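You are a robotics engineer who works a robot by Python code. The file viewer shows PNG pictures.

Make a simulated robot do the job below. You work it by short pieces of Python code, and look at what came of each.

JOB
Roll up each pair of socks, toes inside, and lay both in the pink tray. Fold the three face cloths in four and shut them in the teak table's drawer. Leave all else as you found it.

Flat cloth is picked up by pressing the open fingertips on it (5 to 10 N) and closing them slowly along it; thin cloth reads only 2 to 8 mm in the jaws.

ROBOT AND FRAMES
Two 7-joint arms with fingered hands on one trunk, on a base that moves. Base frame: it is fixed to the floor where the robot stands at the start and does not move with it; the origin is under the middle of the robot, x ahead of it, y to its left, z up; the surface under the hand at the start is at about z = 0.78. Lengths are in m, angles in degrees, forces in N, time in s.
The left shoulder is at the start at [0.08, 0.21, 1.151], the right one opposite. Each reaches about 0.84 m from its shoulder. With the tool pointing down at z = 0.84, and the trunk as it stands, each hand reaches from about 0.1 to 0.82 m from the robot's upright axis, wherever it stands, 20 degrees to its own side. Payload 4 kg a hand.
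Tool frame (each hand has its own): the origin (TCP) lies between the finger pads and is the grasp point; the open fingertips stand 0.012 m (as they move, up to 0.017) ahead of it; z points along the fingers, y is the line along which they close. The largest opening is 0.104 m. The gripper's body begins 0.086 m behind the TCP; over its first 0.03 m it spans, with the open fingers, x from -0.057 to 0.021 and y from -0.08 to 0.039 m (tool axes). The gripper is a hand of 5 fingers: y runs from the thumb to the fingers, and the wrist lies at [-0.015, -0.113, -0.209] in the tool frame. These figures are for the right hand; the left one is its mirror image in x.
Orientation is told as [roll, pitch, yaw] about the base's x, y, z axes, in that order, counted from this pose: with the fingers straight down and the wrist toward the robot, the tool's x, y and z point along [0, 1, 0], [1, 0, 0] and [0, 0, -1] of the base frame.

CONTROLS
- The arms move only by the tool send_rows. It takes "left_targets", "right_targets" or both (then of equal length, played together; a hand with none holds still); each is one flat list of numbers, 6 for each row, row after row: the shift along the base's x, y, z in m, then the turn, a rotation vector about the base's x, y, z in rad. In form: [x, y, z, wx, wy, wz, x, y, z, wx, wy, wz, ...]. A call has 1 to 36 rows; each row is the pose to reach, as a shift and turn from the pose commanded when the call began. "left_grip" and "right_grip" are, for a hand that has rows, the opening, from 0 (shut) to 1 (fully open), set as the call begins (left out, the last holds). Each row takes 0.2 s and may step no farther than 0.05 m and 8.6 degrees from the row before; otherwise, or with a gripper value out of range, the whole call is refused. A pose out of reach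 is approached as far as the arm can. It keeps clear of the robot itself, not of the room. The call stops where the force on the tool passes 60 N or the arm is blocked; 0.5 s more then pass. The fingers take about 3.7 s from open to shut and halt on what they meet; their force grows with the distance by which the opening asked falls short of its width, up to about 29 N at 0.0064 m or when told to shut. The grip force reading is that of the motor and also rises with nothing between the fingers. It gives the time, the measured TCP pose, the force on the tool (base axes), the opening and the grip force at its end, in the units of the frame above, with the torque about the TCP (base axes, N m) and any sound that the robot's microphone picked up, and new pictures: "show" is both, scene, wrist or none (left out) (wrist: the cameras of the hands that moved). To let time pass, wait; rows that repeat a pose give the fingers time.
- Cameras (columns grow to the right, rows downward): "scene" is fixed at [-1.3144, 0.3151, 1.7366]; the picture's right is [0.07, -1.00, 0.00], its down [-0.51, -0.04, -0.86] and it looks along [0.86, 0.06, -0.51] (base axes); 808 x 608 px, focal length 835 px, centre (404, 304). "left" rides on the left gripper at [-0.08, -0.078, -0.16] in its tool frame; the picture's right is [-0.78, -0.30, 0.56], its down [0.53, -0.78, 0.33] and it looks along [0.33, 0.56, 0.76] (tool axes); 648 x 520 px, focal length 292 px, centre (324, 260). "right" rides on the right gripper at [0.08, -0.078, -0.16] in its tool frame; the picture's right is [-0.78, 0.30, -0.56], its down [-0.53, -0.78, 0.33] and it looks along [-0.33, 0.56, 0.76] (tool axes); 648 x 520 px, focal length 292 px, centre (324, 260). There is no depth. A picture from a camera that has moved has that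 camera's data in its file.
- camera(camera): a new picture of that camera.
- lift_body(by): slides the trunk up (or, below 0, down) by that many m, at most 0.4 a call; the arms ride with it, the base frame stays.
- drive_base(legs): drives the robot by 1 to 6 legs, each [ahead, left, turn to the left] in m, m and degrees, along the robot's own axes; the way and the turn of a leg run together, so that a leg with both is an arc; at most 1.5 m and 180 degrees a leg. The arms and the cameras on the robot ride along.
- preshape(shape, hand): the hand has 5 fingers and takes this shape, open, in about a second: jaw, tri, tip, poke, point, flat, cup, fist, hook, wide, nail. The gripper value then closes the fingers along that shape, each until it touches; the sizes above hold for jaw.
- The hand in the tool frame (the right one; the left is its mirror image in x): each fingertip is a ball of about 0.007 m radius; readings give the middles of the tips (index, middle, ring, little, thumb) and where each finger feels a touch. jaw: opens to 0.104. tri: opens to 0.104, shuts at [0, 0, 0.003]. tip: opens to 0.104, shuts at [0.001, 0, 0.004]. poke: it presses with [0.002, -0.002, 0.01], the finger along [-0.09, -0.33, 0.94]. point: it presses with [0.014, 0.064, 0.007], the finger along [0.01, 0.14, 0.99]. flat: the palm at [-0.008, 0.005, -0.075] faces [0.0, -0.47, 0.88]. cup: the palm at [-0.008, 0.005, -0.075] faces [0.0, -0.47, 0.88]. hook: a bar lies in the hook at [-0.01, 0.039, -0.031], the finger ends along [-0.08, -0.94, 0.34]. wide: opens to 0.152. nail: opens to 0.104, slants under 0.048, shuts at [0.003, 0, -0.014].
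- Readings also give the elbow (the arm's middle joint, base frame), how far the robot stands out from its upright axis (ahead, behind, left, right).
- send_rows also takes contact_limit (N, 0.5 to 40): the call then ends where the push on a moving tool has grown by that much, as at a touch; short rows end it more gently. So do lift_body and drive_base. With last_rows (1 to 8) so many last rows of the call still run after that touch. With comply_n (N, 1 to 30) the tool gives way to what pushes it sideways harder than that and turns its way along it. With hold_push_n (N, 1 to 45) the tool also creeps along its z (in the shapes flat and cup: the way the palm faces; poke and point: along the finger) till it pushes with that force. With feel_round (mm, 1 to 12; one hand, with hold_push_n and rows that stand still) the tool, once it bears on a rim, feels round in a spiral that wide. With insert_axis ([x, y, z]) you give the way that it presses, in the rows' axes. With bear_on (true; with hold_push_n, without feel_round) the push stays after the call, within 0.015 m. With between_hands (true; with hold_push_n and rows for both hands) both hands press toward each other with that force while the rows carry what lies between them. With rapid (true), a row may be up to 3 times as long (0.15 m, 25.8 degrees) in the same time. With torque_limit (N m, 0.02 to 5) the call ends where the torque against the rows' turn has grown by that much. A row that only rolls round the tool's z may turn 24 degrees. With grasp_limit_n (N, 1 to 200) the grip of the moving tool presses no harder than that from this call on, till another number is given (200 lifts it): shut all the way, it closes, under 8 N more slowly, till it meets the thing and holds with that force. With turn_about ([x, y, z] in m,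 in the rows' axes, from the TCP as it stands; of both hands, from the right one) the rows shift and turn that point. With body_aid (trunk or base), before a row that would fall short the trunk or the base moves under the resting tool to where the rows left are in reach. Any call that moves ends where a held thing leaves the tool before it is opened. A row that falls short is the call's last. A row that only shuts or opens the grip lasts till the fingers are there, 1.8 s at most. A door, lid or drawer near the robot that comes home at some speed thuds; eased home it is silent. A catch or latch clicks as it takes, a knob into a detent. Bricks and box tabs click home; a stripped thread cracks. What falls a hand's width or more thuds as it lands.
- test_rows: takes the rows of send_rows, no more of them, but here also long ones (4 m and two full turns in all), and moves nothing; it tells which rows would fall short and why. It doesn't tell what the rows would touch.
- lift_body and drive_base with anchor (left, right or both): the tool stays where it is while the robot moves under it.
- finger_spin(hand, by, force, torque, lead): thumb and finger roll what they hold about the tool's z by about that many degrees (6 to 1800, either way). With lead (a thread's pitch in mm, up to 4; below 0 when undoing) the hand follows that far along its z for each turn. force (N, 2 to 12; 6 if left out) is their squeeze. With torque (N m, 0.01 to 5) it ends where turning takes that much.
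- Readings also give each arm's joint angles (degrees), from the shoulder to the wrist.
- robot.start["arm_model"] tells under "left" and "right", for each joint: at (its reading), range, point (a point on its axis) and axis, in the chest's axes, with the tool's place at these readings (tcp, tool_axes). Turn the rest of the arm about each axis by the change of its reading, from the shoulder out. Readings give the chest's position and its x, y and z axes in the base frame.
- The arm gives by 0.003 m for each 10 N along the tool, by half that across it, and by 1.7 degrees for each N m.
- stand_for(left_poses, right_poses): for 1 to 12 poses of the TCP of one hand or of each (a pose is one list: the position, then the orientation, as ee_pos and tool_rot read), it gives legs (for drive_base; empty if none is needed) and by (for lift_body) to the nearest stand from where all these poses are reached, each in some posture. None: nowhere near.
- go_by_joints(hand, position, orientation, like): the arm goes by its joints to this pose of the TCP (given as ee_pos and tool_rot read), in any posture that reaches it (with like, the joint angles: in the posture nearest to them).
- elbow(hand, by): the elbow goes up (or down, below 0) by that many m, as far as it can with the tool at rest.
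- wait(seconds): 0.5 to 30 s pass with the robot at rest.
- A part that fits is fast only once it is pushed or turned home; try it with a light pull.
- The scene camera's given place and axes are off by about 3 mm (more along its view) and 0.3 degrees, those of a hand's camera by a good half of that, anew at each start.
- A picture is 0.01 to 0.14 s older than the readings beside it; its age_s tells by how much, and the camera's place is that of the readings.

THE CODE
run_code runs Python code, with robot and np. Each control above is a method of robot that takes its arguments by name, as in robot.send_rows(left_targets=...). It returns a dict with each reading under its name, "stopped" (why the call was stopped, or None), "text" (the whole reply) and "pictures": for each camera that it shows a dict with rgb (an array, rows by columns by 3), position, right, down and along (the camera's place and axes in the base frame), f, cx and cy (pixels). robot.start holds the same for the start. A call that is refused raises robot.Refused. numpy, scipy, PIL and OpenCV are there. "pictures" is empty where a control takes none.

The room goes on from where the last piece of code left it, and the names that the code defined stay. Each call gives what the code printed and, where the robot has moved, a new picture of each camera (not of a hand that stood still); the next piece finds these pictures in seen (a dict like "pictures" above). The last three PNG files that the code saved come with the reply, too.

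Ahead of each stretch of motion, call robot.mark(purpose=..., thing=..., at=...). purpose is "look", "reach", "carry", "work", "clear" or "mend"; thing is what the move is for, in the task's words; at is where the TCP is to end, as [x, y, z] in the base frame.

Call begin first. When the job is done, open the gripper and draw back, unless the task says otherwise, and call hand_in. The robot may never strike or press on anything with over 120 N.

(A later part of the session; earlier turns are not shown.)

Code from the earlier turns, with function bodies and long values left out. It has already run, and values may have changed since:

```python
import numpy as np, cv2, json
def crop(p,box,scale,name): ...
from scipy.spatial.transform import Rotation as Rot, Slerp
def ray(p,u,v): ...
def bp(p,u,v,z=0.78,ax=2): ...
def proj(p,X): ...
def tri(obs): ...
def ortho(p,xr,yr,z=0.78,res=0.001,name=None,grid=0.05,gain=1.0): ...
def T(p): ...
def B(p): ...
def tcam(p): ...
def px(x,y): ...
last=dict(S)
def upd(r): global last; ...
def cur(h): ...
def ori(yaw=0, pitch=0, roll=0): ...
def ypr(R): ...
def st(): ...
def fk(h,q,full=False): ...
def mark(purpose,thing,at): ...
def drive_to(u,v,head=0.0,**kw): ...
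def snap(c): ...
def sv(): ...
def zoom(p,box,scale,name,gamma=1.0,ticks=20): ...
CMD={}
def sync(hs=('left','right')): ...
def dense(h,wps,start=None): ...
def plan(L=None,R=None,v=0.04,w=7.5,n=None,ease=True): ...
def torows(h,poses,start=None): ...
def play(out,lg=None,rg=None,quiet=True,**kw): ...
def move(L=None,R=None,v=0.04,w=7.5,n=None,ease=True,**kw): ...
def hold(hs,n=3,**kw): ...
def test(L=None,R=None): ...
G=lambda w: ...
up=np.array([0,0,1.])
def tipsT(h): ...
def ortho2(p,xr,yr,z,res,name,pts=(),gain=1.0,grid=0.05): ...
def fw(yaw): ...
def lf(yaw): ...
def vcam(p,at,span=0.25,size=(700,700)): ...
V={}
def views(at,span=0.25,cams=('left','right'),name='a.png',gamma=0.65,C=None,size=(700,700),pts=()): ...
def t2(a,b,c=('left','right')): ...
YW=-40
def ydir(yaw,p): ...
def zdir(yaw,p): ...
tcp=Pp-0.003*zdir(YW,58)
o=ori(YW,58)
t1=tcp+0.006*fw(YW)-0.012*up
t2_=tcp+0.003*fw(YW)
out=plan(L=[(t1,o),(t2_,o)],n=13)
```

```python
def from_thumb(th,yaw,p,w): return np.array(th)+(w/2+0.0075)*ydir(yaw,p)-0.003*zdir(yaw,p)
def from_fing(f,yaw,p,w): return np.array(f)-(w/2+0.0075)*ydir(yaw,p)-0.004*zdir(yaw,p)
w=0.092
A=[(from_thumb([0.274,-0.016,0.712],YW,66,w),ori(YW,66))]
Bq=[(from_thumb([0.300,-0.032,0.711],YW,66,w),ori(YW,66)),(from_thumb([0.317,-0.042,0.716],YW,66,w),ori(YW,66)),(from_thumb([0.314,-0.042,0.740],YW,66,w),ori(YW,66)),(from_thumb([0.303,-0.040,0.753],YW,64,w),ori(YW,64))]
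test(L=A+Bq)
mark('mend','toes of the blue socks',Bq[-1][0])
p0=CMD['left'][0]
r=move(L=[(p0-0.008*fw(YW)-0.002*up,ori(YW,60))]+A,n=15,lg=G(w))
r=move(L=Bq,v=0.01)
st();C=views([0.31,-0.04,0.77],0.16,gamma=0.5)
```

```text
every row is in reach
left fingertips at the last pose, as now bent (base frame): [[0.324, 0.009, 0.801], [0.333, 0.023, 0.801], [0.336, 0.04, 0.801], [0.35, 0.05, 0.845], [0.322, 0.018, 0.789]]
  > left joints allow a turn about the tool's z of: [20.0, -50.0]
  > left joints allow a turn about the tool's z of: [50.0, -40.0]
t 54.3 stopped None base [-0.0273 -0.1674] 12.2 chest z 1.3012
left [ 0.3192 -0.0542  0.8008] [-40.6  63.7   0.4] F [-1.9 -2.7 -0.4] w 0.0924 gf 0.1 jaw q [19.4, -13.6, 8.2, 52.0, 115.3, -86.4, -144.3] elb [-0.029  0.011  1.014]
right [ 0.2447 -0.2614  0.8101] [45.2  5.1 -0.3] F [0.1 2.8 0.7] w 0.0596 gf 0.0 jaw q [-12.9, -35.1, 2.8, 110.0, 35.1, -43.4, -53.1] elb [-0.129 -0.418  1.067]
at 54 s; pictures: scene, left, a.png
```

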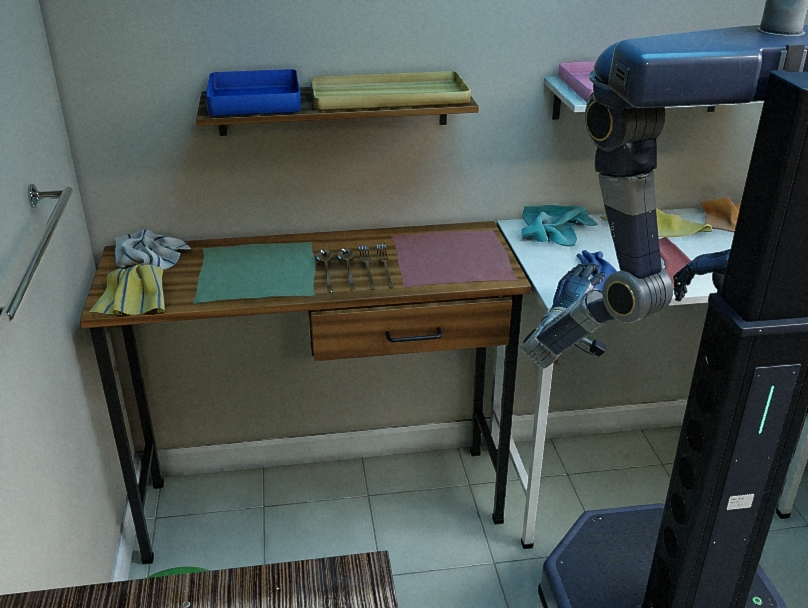

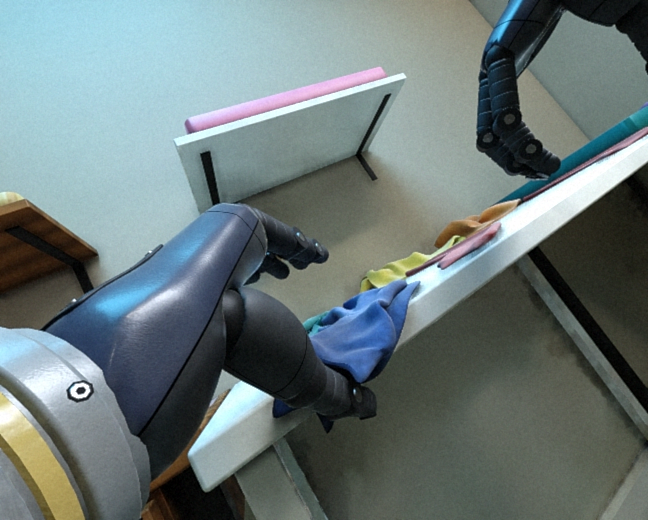

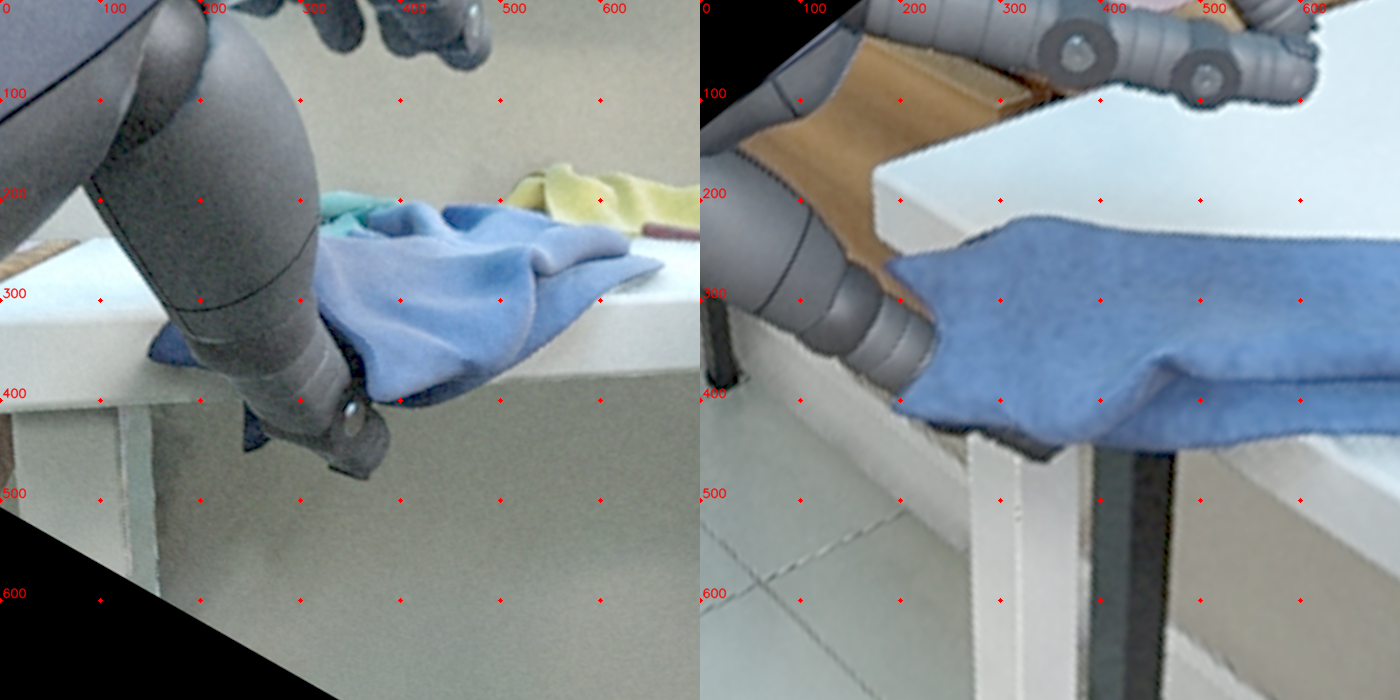

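```python
p0=CMD['left'][0];o=ori(YW,62)
def wprof(w0,w1,n,lag=0.0):
    t=np.maximum(np.arange(1,n+1)*0.2-lag,0);return w0+np.sign(w1-w0)*np.minimum(0.028*t,abs(w1-w0))
ws=wprof(w,0.002,18)
fr=(w-ws)/(w-0.002)
th=[np.array([0.303,-0.040,0.753])+np.array([0.001*f,0.006*min(1,3*f),0.029*f]) for f in fr]
mark('mend','toes of the blue socks',from_thumb(th[-1],YW,62,0.002))
r=play({'left':[(from_thumb(t,YW,62,x),o) for t,x in zip(th,ws)]},lg=0,grasp_limit_n=10)
st();C=views([0.31,-0.04,0.78],0.16,gamma=0.5)
```

```text
> left joints allow a turn about the tool's z of: [50.0, -30.0]
t 58.4 stopped None base [-0.0273 -0.1674] 12.2 chest z 1.3012
left [ 0.3054 -0.0355  0.7898] [-40.6  61.9   0.5] F [-2.3 -1.8  2. ] w 0.0191 gf 0.1 jaw q [19.3, -13.2, 14.2, 50.4, 110.5, -89.7, -143.6] elb [-0.026  0.01   1.014]
right [ 0.2447 -0.2613  0.8101] [45.2  5.1 -0.3] F [0.1 2.8 0.6] w 0.0596 gf 0.1 jaw q [-12.9, -35.1, 2.8, 110.0, 35.1, -43.4, -53.1] elb [-0.129 -0.418  1.067]
at 60 s; pictures: scene, left, a.png
```

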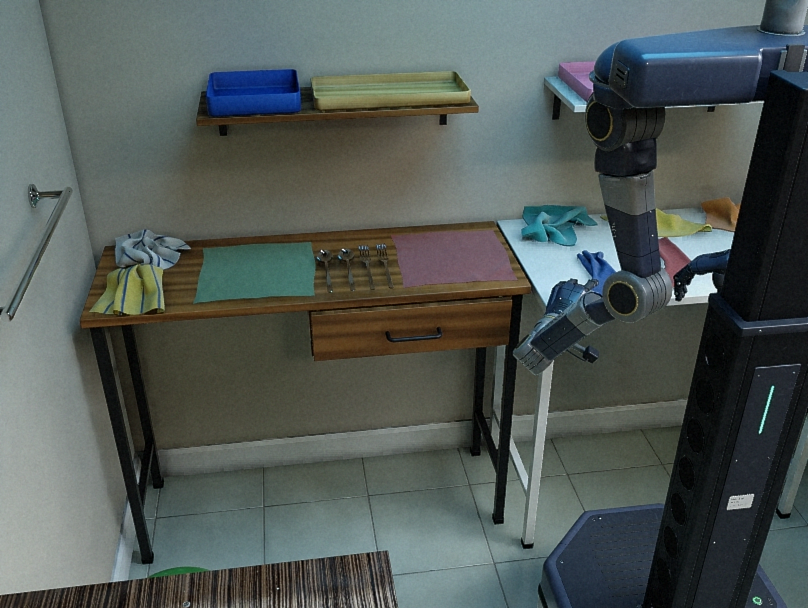

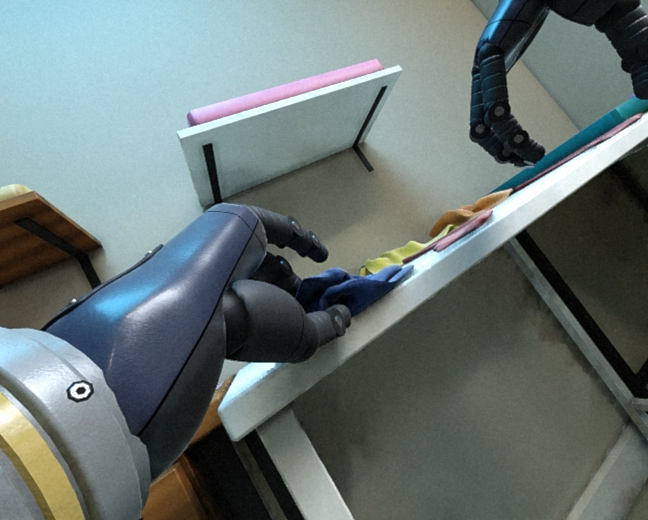

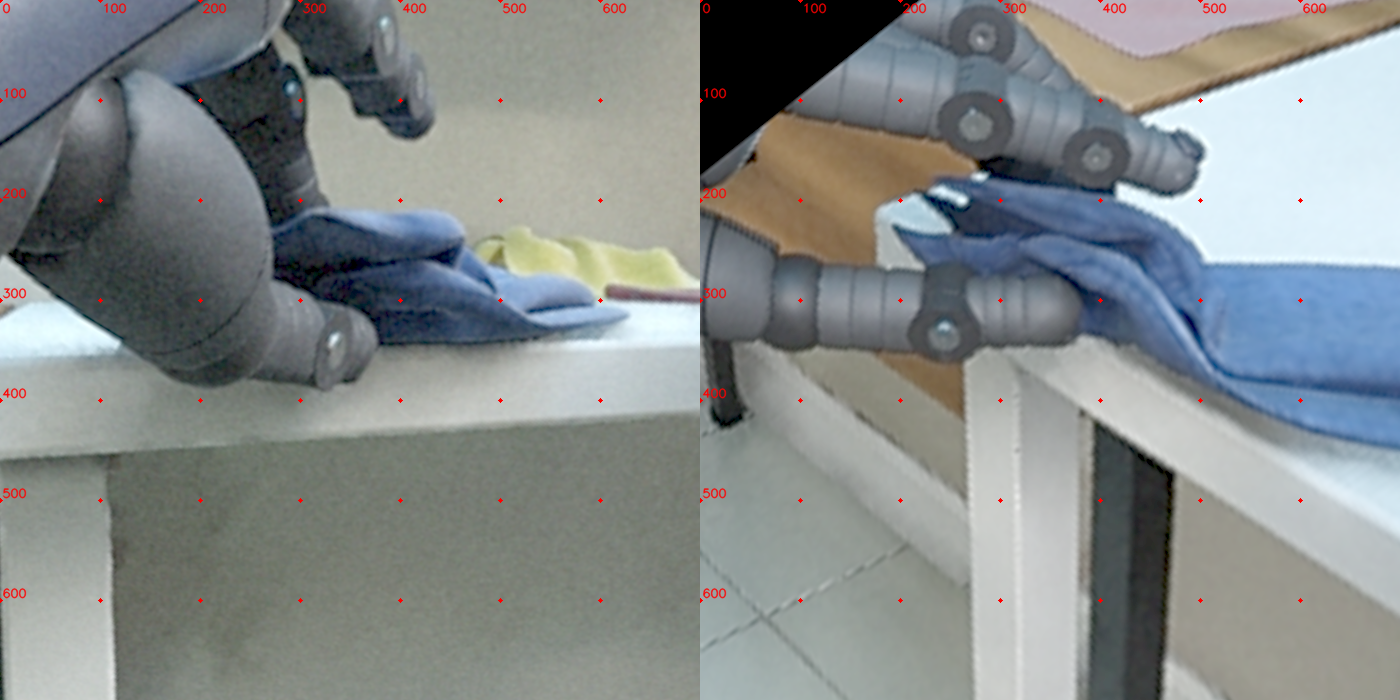

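```python
print(r['text'])
r2=robot.camera(camera='left');print(r2['text'])
```

```text
clock: 58.4
left_ee_pos: [0.3059, 0.0309, 0.7898]
left_tool_rot: [0.5, -61.9, -28.2]
left_wrist_force: [-1.9, -2.3, 2.0]
left_moment: [-0.08, -0.1, 0.53]
left_width: 0.0191
left_grasp_force: 0.1
left_shape: jaw
left_fingertips: [[-0.007, 0.0558, 0.0042], [0.0127, 0.0036, 0.0054], [0.0276, 0.0003, 0.001], [0.0429, 0.0017, -0.012], [-0.001, -0.0105, 0.0034]]
left_joint angles: [19.3, -13.2, 14.2, 50.4, 110.5, -89.7, -143.6]
left_elbow: [-0.028, 0.004, 1.014]
right_ee_pos: [0.2951, -0.2027, 0.8101]
right_tool_rot: [-0.3, -5.1, 57.6]
right_wrist_force: [-0.5, 2.8, 0.6]
right_moment: [-0.45, 0.02, -0.03]
right_width: 0.0596
right_grasp_force: 0.1
right_shape: jaw
right_fingertips: [[0.0056, 0.0367, 0.0041], [-0.0115, 0.0367, 0.0039], [-0.0261, 0.0383, 0.0018], [-0.0416, 0.0403, -0.0124], [0.0003, -0.0383, 0.0031]]
right_joint angles: [-12.9, -35.1, 2.8, 110.0, 35.1, -43.4, -53.1]
right_elbow: [-0.036, -0.436, 1.067]
left joints allow a turn about the tool's z of: [50.0, -30.0]
trunk travel left (down, up): [-0.676, 0.164]
robot x, y, heading: [0.0093, -0.1694, 12.2]
stands out: [0.36, 0.27, 0.36, 0.3]
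chest position: [0.0118, -0.1678, 1.3012]
chest axes: [[0.9763, 0.2166, -0.0004], [-0.2166, 0.9763, 0.0], [0.0004, 0.0001, 1.0]]
taken
at 60 s; pictures: none, as the robot has not moved
```

```python
r=upd(robot.wait(seconds=0.5));print(r['text'])
C=views([0.31,-0.04,0.79],0.16,gamma=0.5)
```

```text
clock: 60.3
left_ee_pos: [0.3059, 0.0308, 0.7899]
left_tool_rot: [0.5, -61.9, -28.2]
left_wrist_force: [-1.8, -2.6, 2.8]
left_mean force: [-1.81, -2.56, 2.77]
left_moment: [-0.06, -0.08, 0.54]
left_width: 0.0109
left_grasp_force: 0.1
left_shape: jaw
left_fingertips: [[-0.0057, 0.0414, 0.0044], [0.011, 0.0031, 0.0056], [0.0269, 0.0049, -0.0007], [0.0433, 0.0089, -0.0121], [-0.0036, -0.0047, 0.0032]]
left_joint angles: [19.3, -13.2, 14.2, 50.4, 110.5, -89.6, -143.6]
left_elbow: [-0.028, 0.004, 1.014]
right_ee_pos: [0.2951, -0.2028, 0.8101]
right_tool_rot: [-0.3, -5.1, 57.6]
right_wrist_force: [-0.5, 2.8, 0.7]
right_mean force: [-0.5, 2.78, 0.7]
right_moment: [-0.44, 0.02, -0.03]
right_width: 0.0596
right_grasp_force: 0.1
right_shape: jaw
right_fingertips: [[0.0056, 0.0367, 0.0041], [-0.0115, 0.0367, 0.0039], [-0.0261, 0.0383, 0.0018], [-0.0416, 0.0403, -0.0124], [0.0003, -0.0383, 0.0031]]
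right_joint angles: [-12.9, -35.1, 2.8, 110.0, 35.1, -43.4, -53.1]
right_elbow: [-0.036, -0.436, 1.067]
trunk travel left (down, up): [-0.676, 0.164]
robot x, y, heading: [0.0093, -0.1694, 12.2]
stands out: [0.36, 0.27, 0.36, 0.3]
chest position: [0.0118, -0.1679, 1.3012]
chest axes: [[0.9763, 0.2166, -0.0004], [-0.2166, 0.9763, 0.0001], [0.0004, 0.0, 1.0]]
at 60 s; pictures: scene, left, a.png
```

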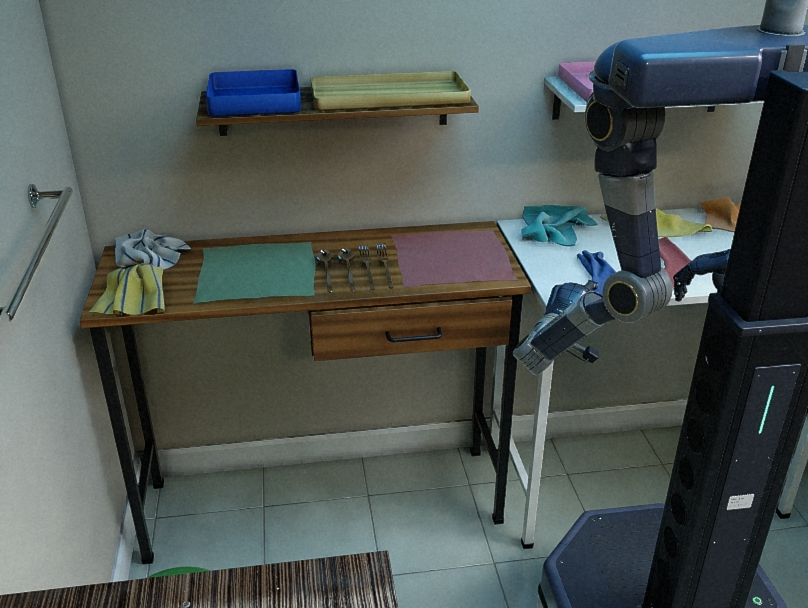

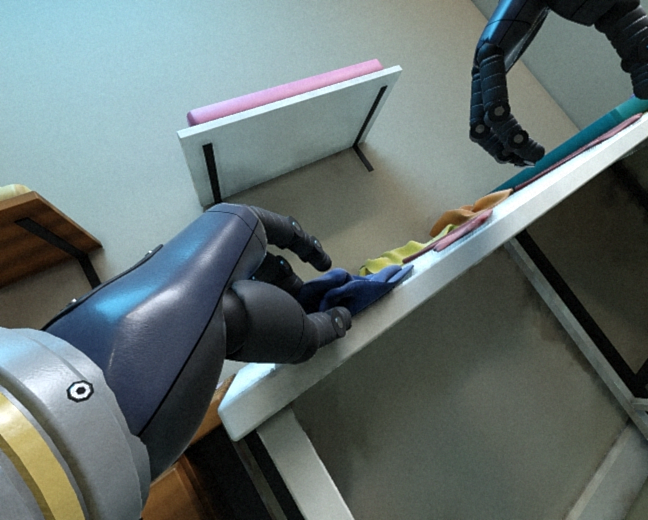

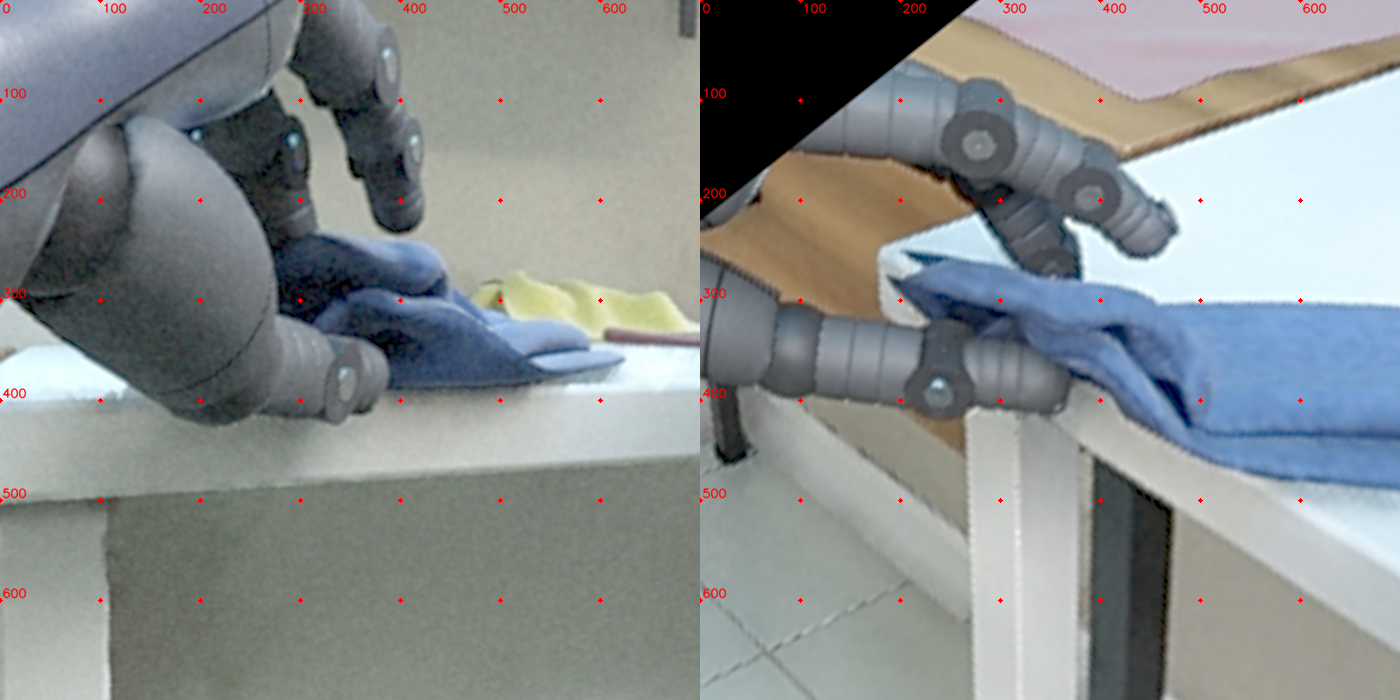

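```python
r=upd(robot.wait(seconds=1.5));st();print(last['left_fingertips'],[l for l in r['text'].split('\n') if 'touch' in l])
C=views([0.31,-0.04,0.79],0.16,gamma=0.5)
```

```text
t 61.9 stopped None base [-0.0273 -0.1674] 12.2 chest z 1.3012
left [ 0.3055 -0.0356  0.7899] [-40.6  61.9   0.5] F [-2.3 -2.2  2.9] w 0.0 gf 0.1 jaw q [19.3, -13.2, 14.2, 50.4, 110.5, -89.6, -143.6] elb [-0.026  0.01   1.014]
right [ 0.2447 -0.2614  0.8101] [45.2  5.1 -0.3] F [0.1 2.7 0.7] w 0.0596 gf 0.0 jaw q [-12.9, -35.1, 2.8, 110.0, 35.1, -43.4, -53.1] elb [-0.129 -0.418  1.067]
[[-0.0061, 0.0156, 0.0046], [0.011, 0.0031, 0.0056], [0.0278, 0.0002, 0.0001], [0.0429, 0.0024, -0.0127], [-0.003, -0.005, 0.0028]] []
at 63 s; pictures: scene, left, a.png
```

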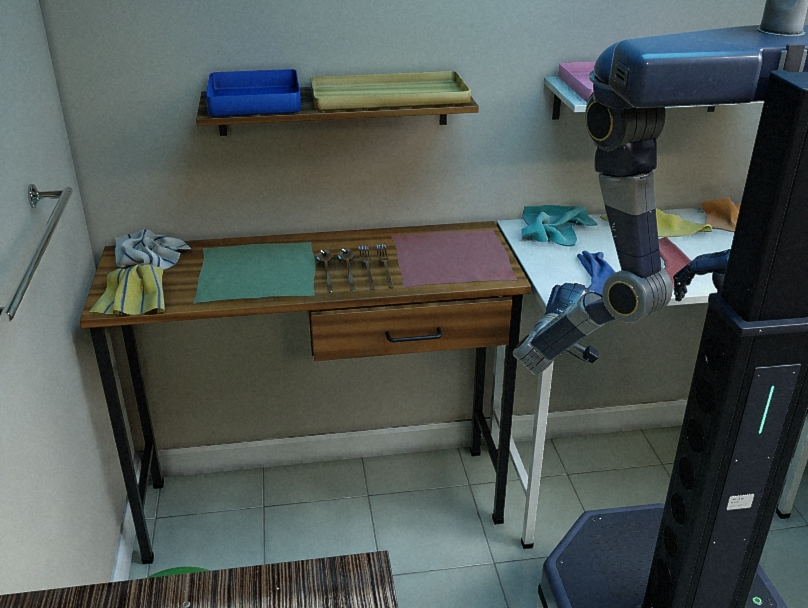

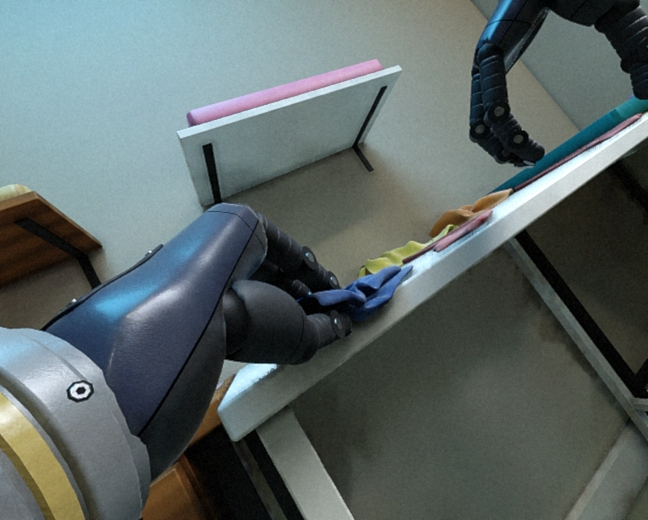

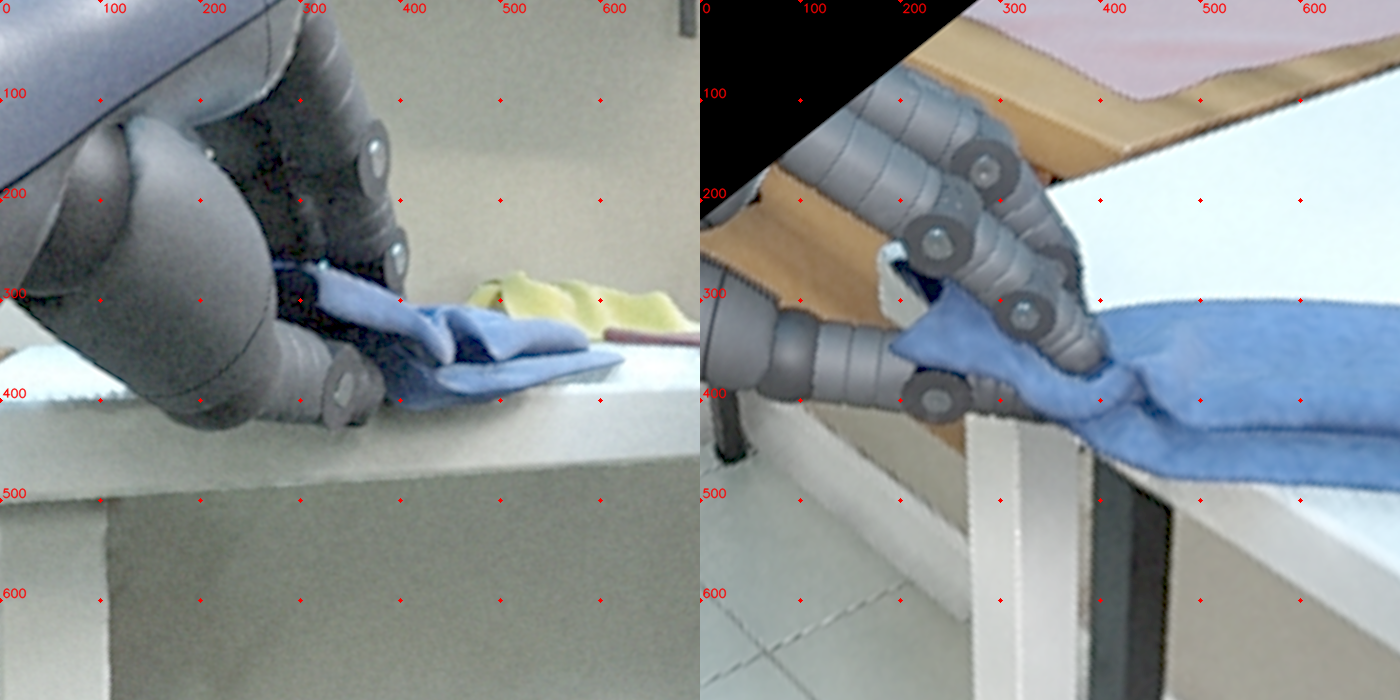

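```python
p0=CMD['left'][0].copy();YW=-41
def at(s,z,base=None,yaw=None):
    b=p0 if base is None else base; q=b+s*fw(YW if yaw is None else yaw); return np.array([q[0],q[1],z])
wp=[(at(0.002,0.802),ori(YW,35)),(at(0.014,0.815),ori(YW,0)),(at(0.034,0.821),ori(YW,-30)),(at(0.056,0.818),ori(YW,-50))]
test(L=wp)
mark('work','blue socks',wp[-1][0])
r=move(L=wp,v=0.015,w=7)
st();print(last['left_fingertips']);C=views([0.34,-0.07,0.80],0.18,gamma=0.5)
```

```text
every row is in reach
left fingertips at the last pose, as now bent (base frame): [[0.353, -0.003, 0.807], [0.358, 0.017, 0.811], [0.368, 0.029, 0.817], [0.385, 0.037, 0.823], [0.347, 0.006, 0.82]]
  > left joints allow a turn about the tool's z of: [70.0, -110.0]
t 68.2 stopped None base [-0.0273 -0.1674] 12.2 chest z 1.3013
left [ 0.348  -0.0718  0.8168] [-41.3 -50.2  -0.3] F [ 1.8 -1.  -0.7] w 0.0 gf 10.3 jaw q [-10.2, 24.7, -20.9, 66.3, 6.0, -102.4, -12.2] elb [0.163 0.032 1.021]
right [ 0.2451 -0.2616  0.8099] [45.2  5.  -0.3] F [0.1 2.8 0.7] w 0.0596 gf 0.2 jaw q [-12.9, -35.1, 2.8, 110.0, 35.1, -43.4, -53.1] elb [-0.129 -0.418  1.068]
[[-0.0072, 0.0073, 0.0052], [0.0113, 0.0015, 0.0046], [0.0278, 0.0002, 0.0001], [0.0429, 0.0024, -0.0127], [-0.0024, -0.0074, 0.0041]]
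at 68 s; pictures: scene, left, a.png
```

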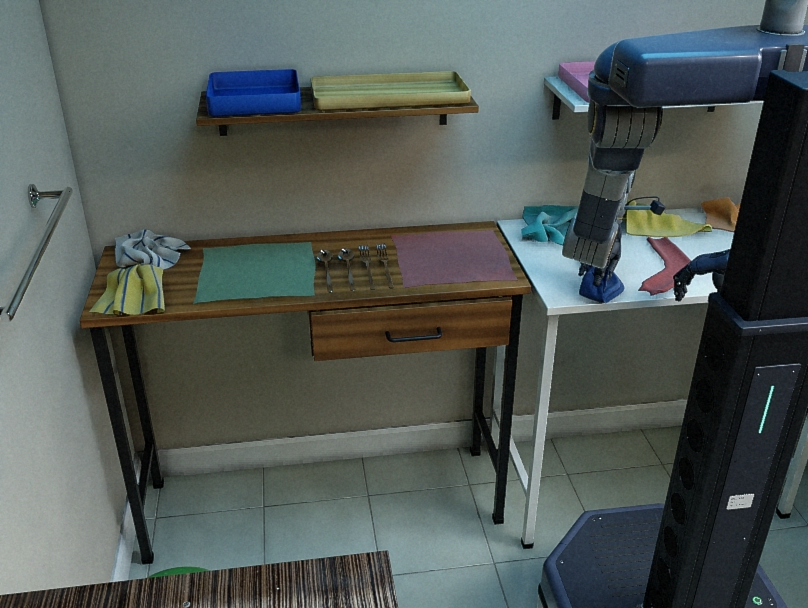

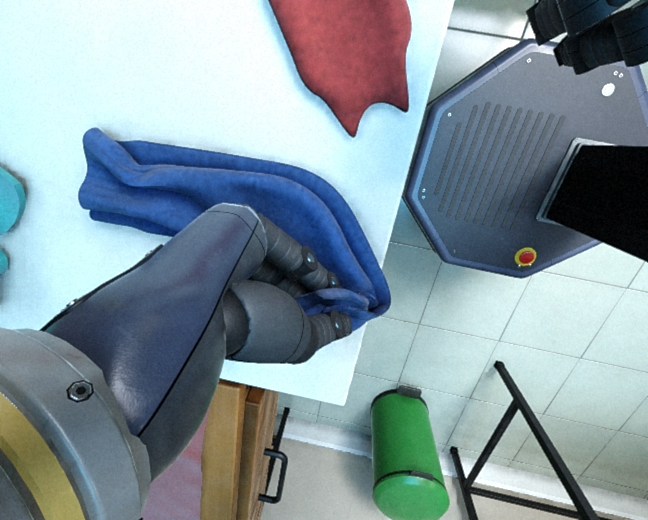

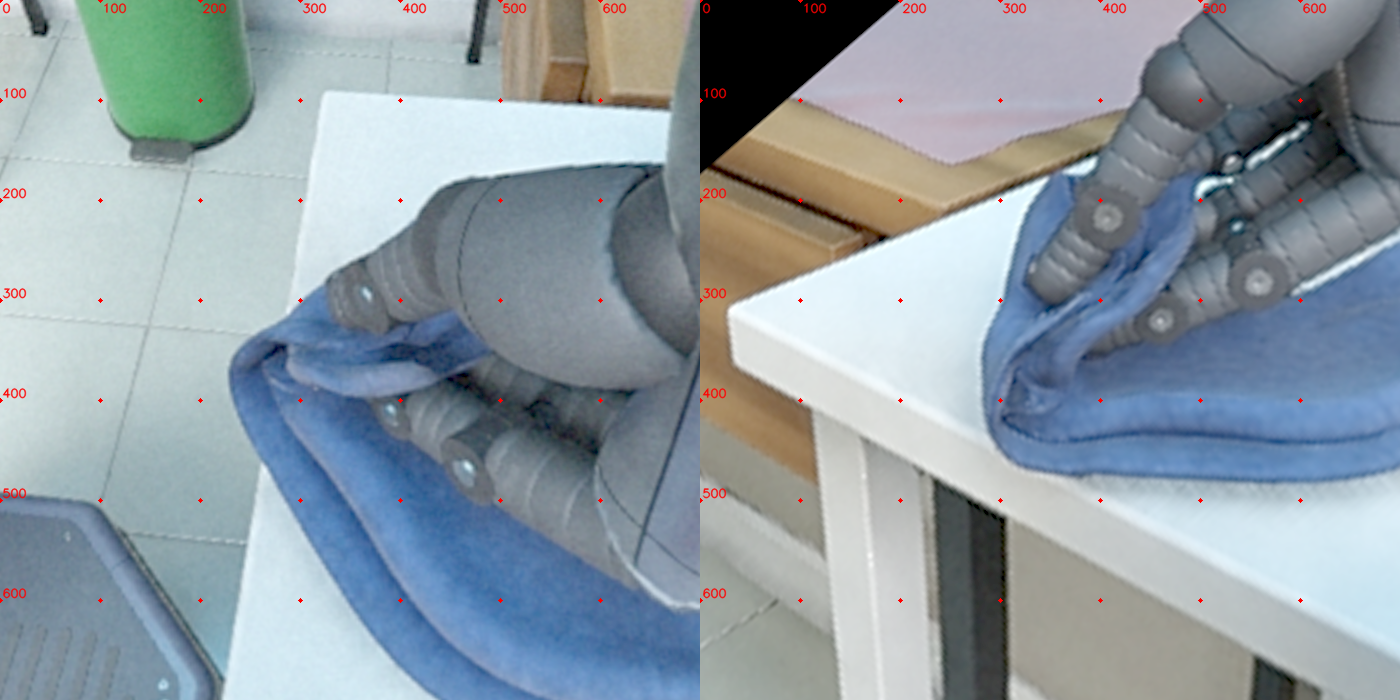

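```python
tp=tipsT('left');print(tp)
th0=tp[4].copy()
N=13;ws=wprof(0.002,0.056,N,0.1);poses=[]
for i in range(N):
    f=(i+1)/N
    pit=-50+55*min(1,f*1.25)**0.9
    th=at(0.004*f,th0[2]-(th0[2]-0.797)*min(1,f*1.1),th0)
    poses.append((from_thumb(th,YW,pit,ws[i]),ori(YW,pit)))
    print(round(pit),ws[i].round(3),(th+(ws[i]+0.015)*ydir(YW,pit)).round(3))
mark('work','blue socks',poses[-1][0])
r=play({'left':poses},lg=G(0.056))
st();print(tipsT('left'));C=views([0.35,-0.08,0.795],0.18,gamma=0.5)
```

```text
[[ 0.3438 -0.0777  0.8079]
 [ 0.3535 -0.0616  0.8127]
 [ 0.3663 -0.0509  0.8165]
 [ 0.3847 -0.0469  0.8229]
 [ 0.3405 -0.0684  0.8199]]
-43 0.005 [ 0.352 -0.078  0.804]
-38 0.01 [ 0.356 -0.082  0.801]
-32 0.016 [ 0.361 -0.086  0.798]
-27 0.022 [ 0.366 -0.091  0.796]
-22 0.027 [ 0.371 -0.095  0.795]
-16 0.033 [ 0.376 -0.1    0.795]
-11 0.038 [ 0.382 -0.104  0.796]
-7 0.044 [ 0.387 -0.108  0.798]
-2 0.05 [ 0.391 -0.113  0.801]
3 0.055 [ 0.396 -0.116  0.804]
5 0.056 [ 0.396 -0.117  0.805]
5 0.056 [ 0.397 -0.117  0.803]
5 0.056 [ 0.397 -0.117  0.803]
  > left joints allow a turn about the tool's z of: [170.0, -170.0]
t 71.3 stopped None base [-0.0273 -0.1674] 12.2 chest z 1.3013
left [ 0.3704 -0.0943  0.8014] [-41.    4.8   0.1] F [-0.9 -0.2 -1. ] w 0.0573 gf 0.1 jaw q [2.8, -10.0, -11.0, 94.4, 25.7, -51.1, -44.1] elb [-0.017  0.044  1.009]
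right [ 0.245  -0.2615  0.81  ] [45.2  5.1 -0.3] F [0.1 3.1 0.4] w 0.0596 gf 0.1 jaw q [-12.9, -35.1, 2.8, 110.0, 35.1, -43.4, -53.1] elb [-0.129 -0.418  1.067]
[[ 0.3928 -0.1211  0.8003]
 [ 0.4048 -0.109   0.7998]
 [ 0.4144 -0.0978  0.8042]
 [ 0.4262 -0.0862  0.8163]
 [ 0.3434 -0.0717  0.7952]]
at 71 s; pictures: scene, left, a.png
```

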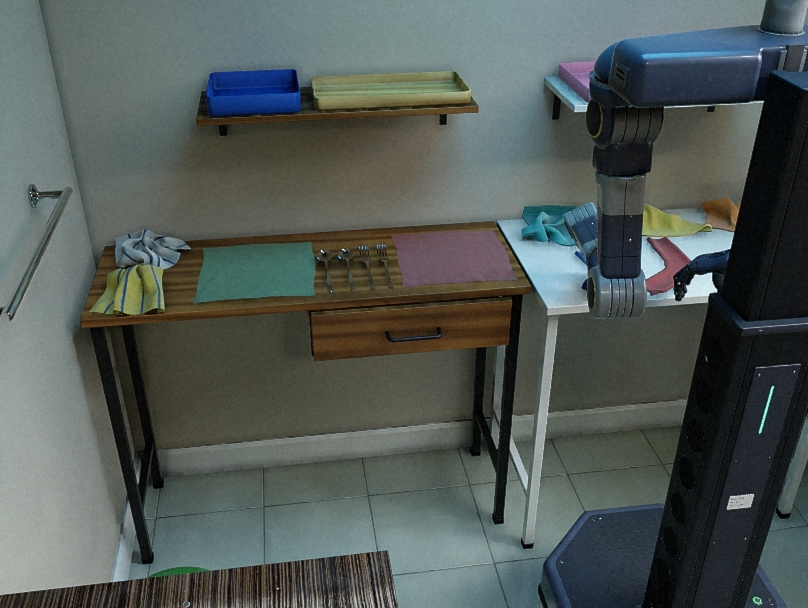

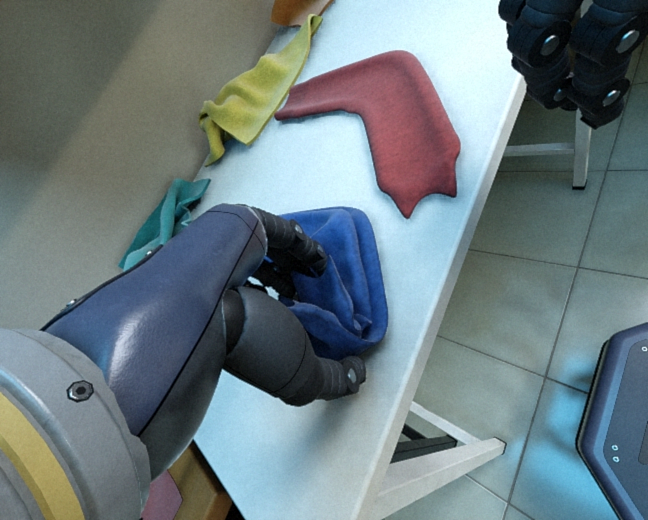

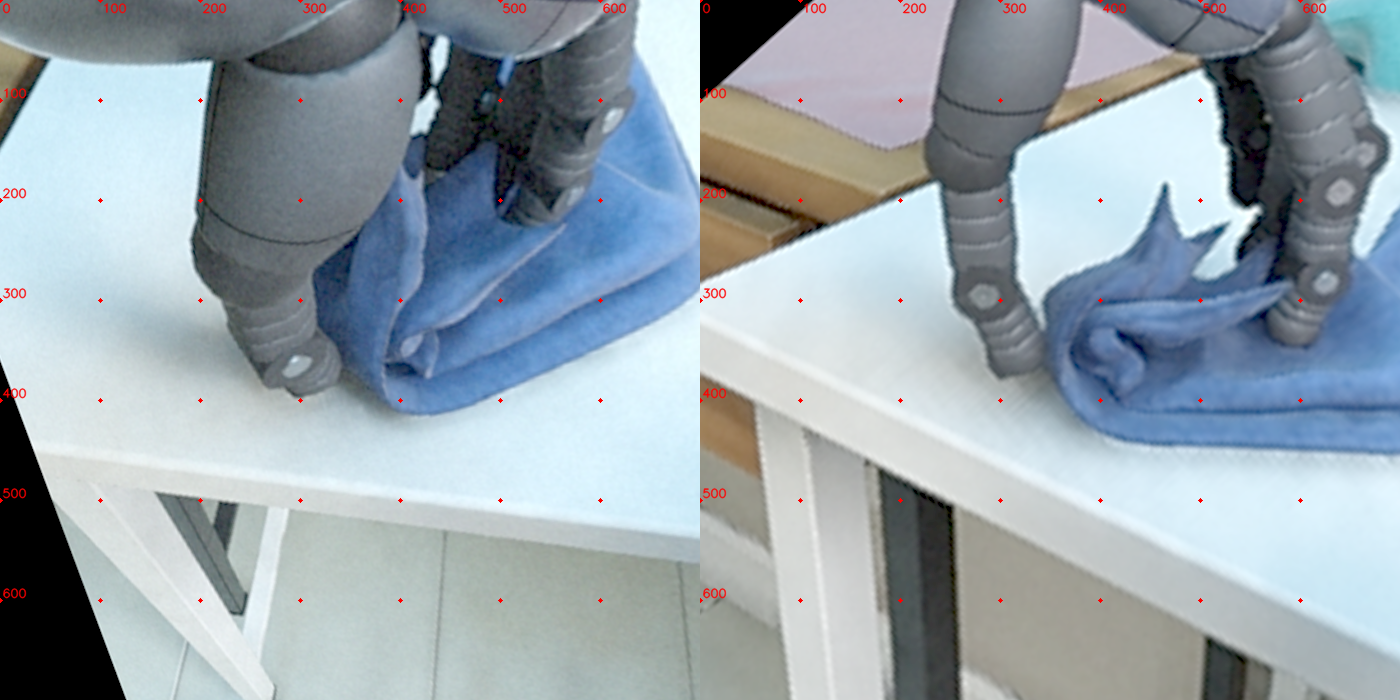

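```python
o_=tipsT('left')[4]
def loc(X): 
    d=X-o_;print('   s %.4f l %.4f z %.4f'%(d@fw(YW),d@lf(YW),X[2]))
for a,b in [((410,165),(465,185)),((563,226),(590,283)),((430,375),(427,397)),((415,412),(412,440))]: loc(t2(a,b))
C=views([0.37,-0.09,0.8],0.11,gamma=0.55)
ortho2(C['left'],(0.28,0.62),(-0.25,0.02),0.79,0.0005,'b.png',gain=1.3,pts=tipsT('left'));
```

```text
[ 0.3816 -0.0903  0.8322] err 0.0015
   s 0.0410 l 0.0111 z 0.8322
[ 0.3812 -0.1292  0.8173] err 0.0010
   s 0.0663 l -0.0186 z 0.8173
[ 0.3515 -0.1021  0.7879] err 0.0016
   s 0.0261 l -0.0177 z 0.7879
[ 0.3471 -0.1001  0.776 ] err 0.0025
   s 0.0214 l -0.0191 z 0.7760
at 71 s; pictures: a.png, b.png
```

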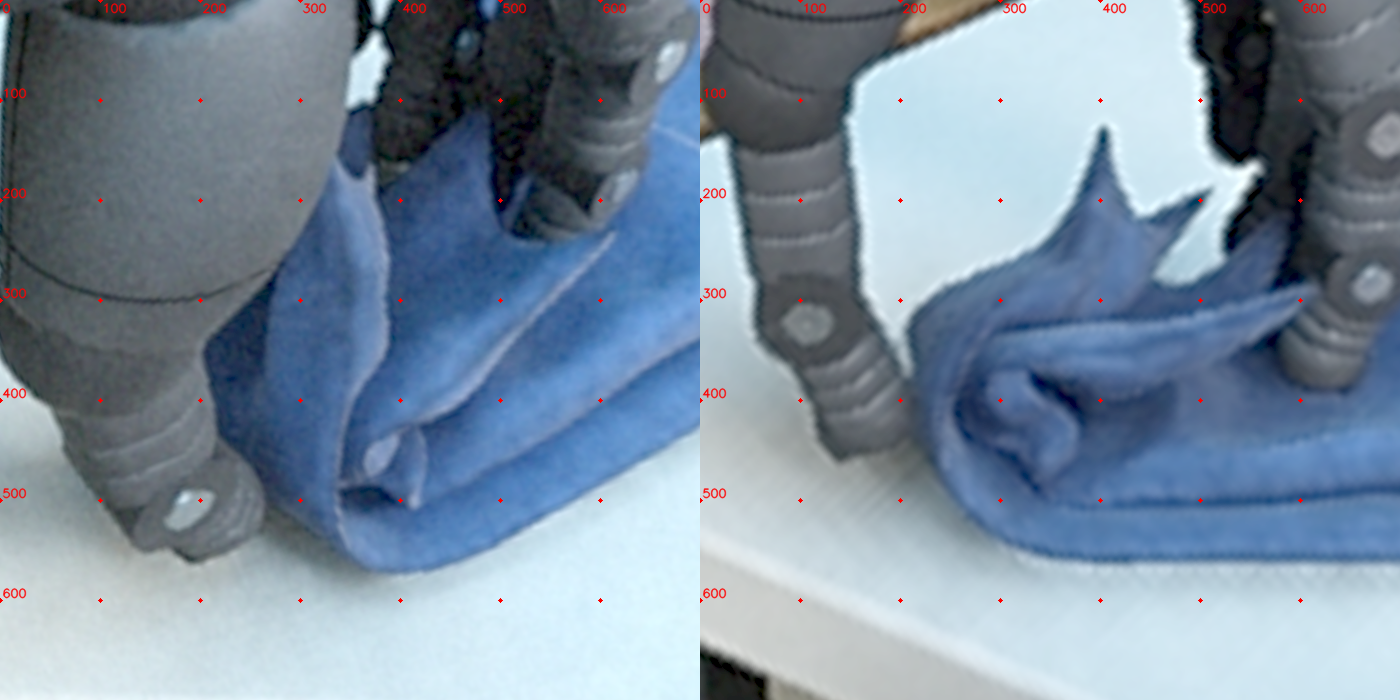

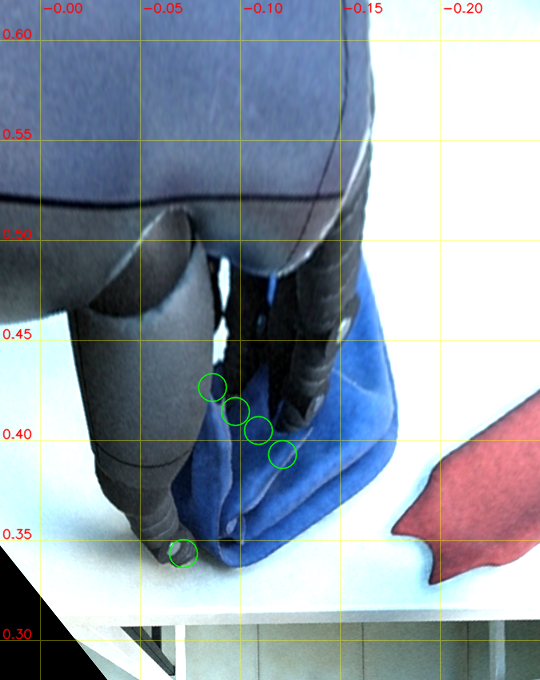

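```python
def gait(h,yaw,keys,**kw):
    """keys: list of calls; each call = (w_target,[(thumb_xyz,pitch),...]); thumb follows the points while the jaw moves"""
    for wt,pts in keys:
        w0=last[h+'_width'];p,R=CMD[h];y0,pit0,_=ypr(R)
        th0=p-(w0/2+0.0075)*ydir(y0,pit0)+0.003*zdir(y0,pit0)
        TH_=np.array([th0]+[q[0] for q in pts]);PI=np.array([pit0]+[q[1] for q in pts]);YA=np.array([y0]+[(q[2] if len(q)>2 else yaw) for q in pts])
        n=int(np.ceil(max(abs(wt-w0)/0.0056+0.5,len(pts)*np.hypot(np.diff(PI),np.diff(YA)).max()/7.0,len(pts)*np.linalg.norm(np.diff(TH_,axis=0),axis=1).max()/0.012,2)))
        k=np.linspace(0,1,len(PI));s=np.arange(1,n+1)/n
        ws=wprof(w0,wt,n,0.05)
        th=np.stack([np.interp(s,k,TH_[:,j]) for j in range(3)],1);pi=np.interp(s,k,PI);ya=np.interp(s,k,YA)
        r=play({h:[(from_thumb(th[i],ya[i],pi[i],ws[i]),ori(ya[i],pi[i])) for i in range(n)]},**{h[0]+'g':G(wt)},**kw)
        if r['stopped']: break
    return r
_old_play=play
import builtins
def play(out,lg=None,rg=None,**kw):
    N=len(next(iter(out.values())));r=None
    for i in range(0,N,36):
        a={h+'_targets':torows(h,out[h][i:i+36]) for h in out}
        if lg is not None and 'left' in out:a['left_grip']=float(lg)
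        if rg is not None and 'right' in out:a['right_grip']=float(rg)
        r=upd(robot.send_rows(**a,**kw))
        for h in out:
            tgt=out[h][i:i+36][-1];p,R=cur(h)
            ang=np.degrees(Rot.from_matrix(R@tgt[1].T).magnitude())
            if r['stopped'] or 'hold_push_n' in kw or 'comply_n' in kw or np.linalg.norm(p-tgt[0])>0.008 or ang>4:
                if not r['stopped'] and 'hold_push_n' not in kw and 'comply_n' not in kw: print('!! short',h,p-tgt[0],ang)
                CMD[h]=(p,R)
            else: CMD[h]=tgt
        extra=[l for l in r['text'].split('\n') if (not l.startswith(('left_','right_','clock','trunk travel','robot x','stands out','chest ')) and 'joints allow' not in l) or '_touch' in l]
        if extra: print('  >',' | '.join(extra))
        if r['stopped']: break
    return r
b0=o_+0.004*lf(YW)
def A_(s,z,l=0): return at(s,z,b0)+l*lf(YW)
mark('work','blue socks',A_(0.013,0.797))
r=gait('left',YW,[(0.070,[(A_(-0.002,0.790),22),(A_(-0.003,0.788),45)]),
                  (0.044,[(A_(-0.003,0.788),36),(A_(-0.002,0.788),20)])])
st();print(tipsT('left'));C=views([0.37,-0.09,0.8],0.13,gamma=0.55)
```

```text
> left_touch: [-, -, -, -, [-0.0055, -0.0458, 0.0117]]
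t 75.3 stopped None base [-0.0273 -0.1674] 12.2 chest z 1.3013
left [ 0.3652 -0.0852  0.7994] [-41.1  19.5   0.1] F [ 0.1 -0.   0.7] w 0.0321 gf 1.0 jaw q [0.8, -17.2, -0.9, 91.6, 56.4, -40.9, -74.7] elb [-0.053  0.042  1.021]
right [ 0.245  -0.2615  0.81  ] [45.2  5.1 -0.3] F [0.1 3.2 0.5] w 0.0596 gf 0.2 jaw q [-12.9, -35.1, 2.8, 110.0, 35.1, -43.4, -53.1] elb [-0.129 -0.418  1.067]
[[ 0.377  -0.1044  0.8034]
 [ 0.389  -0.0905  0.8031]
 [ 0.3954 -0.0753  0.8047]
 [ 0.4044 -0.0618  0.8173]
 [ 0.3493 -0.0716  0.7907]]
at 75 s; pictures: scene, left, a.png
```

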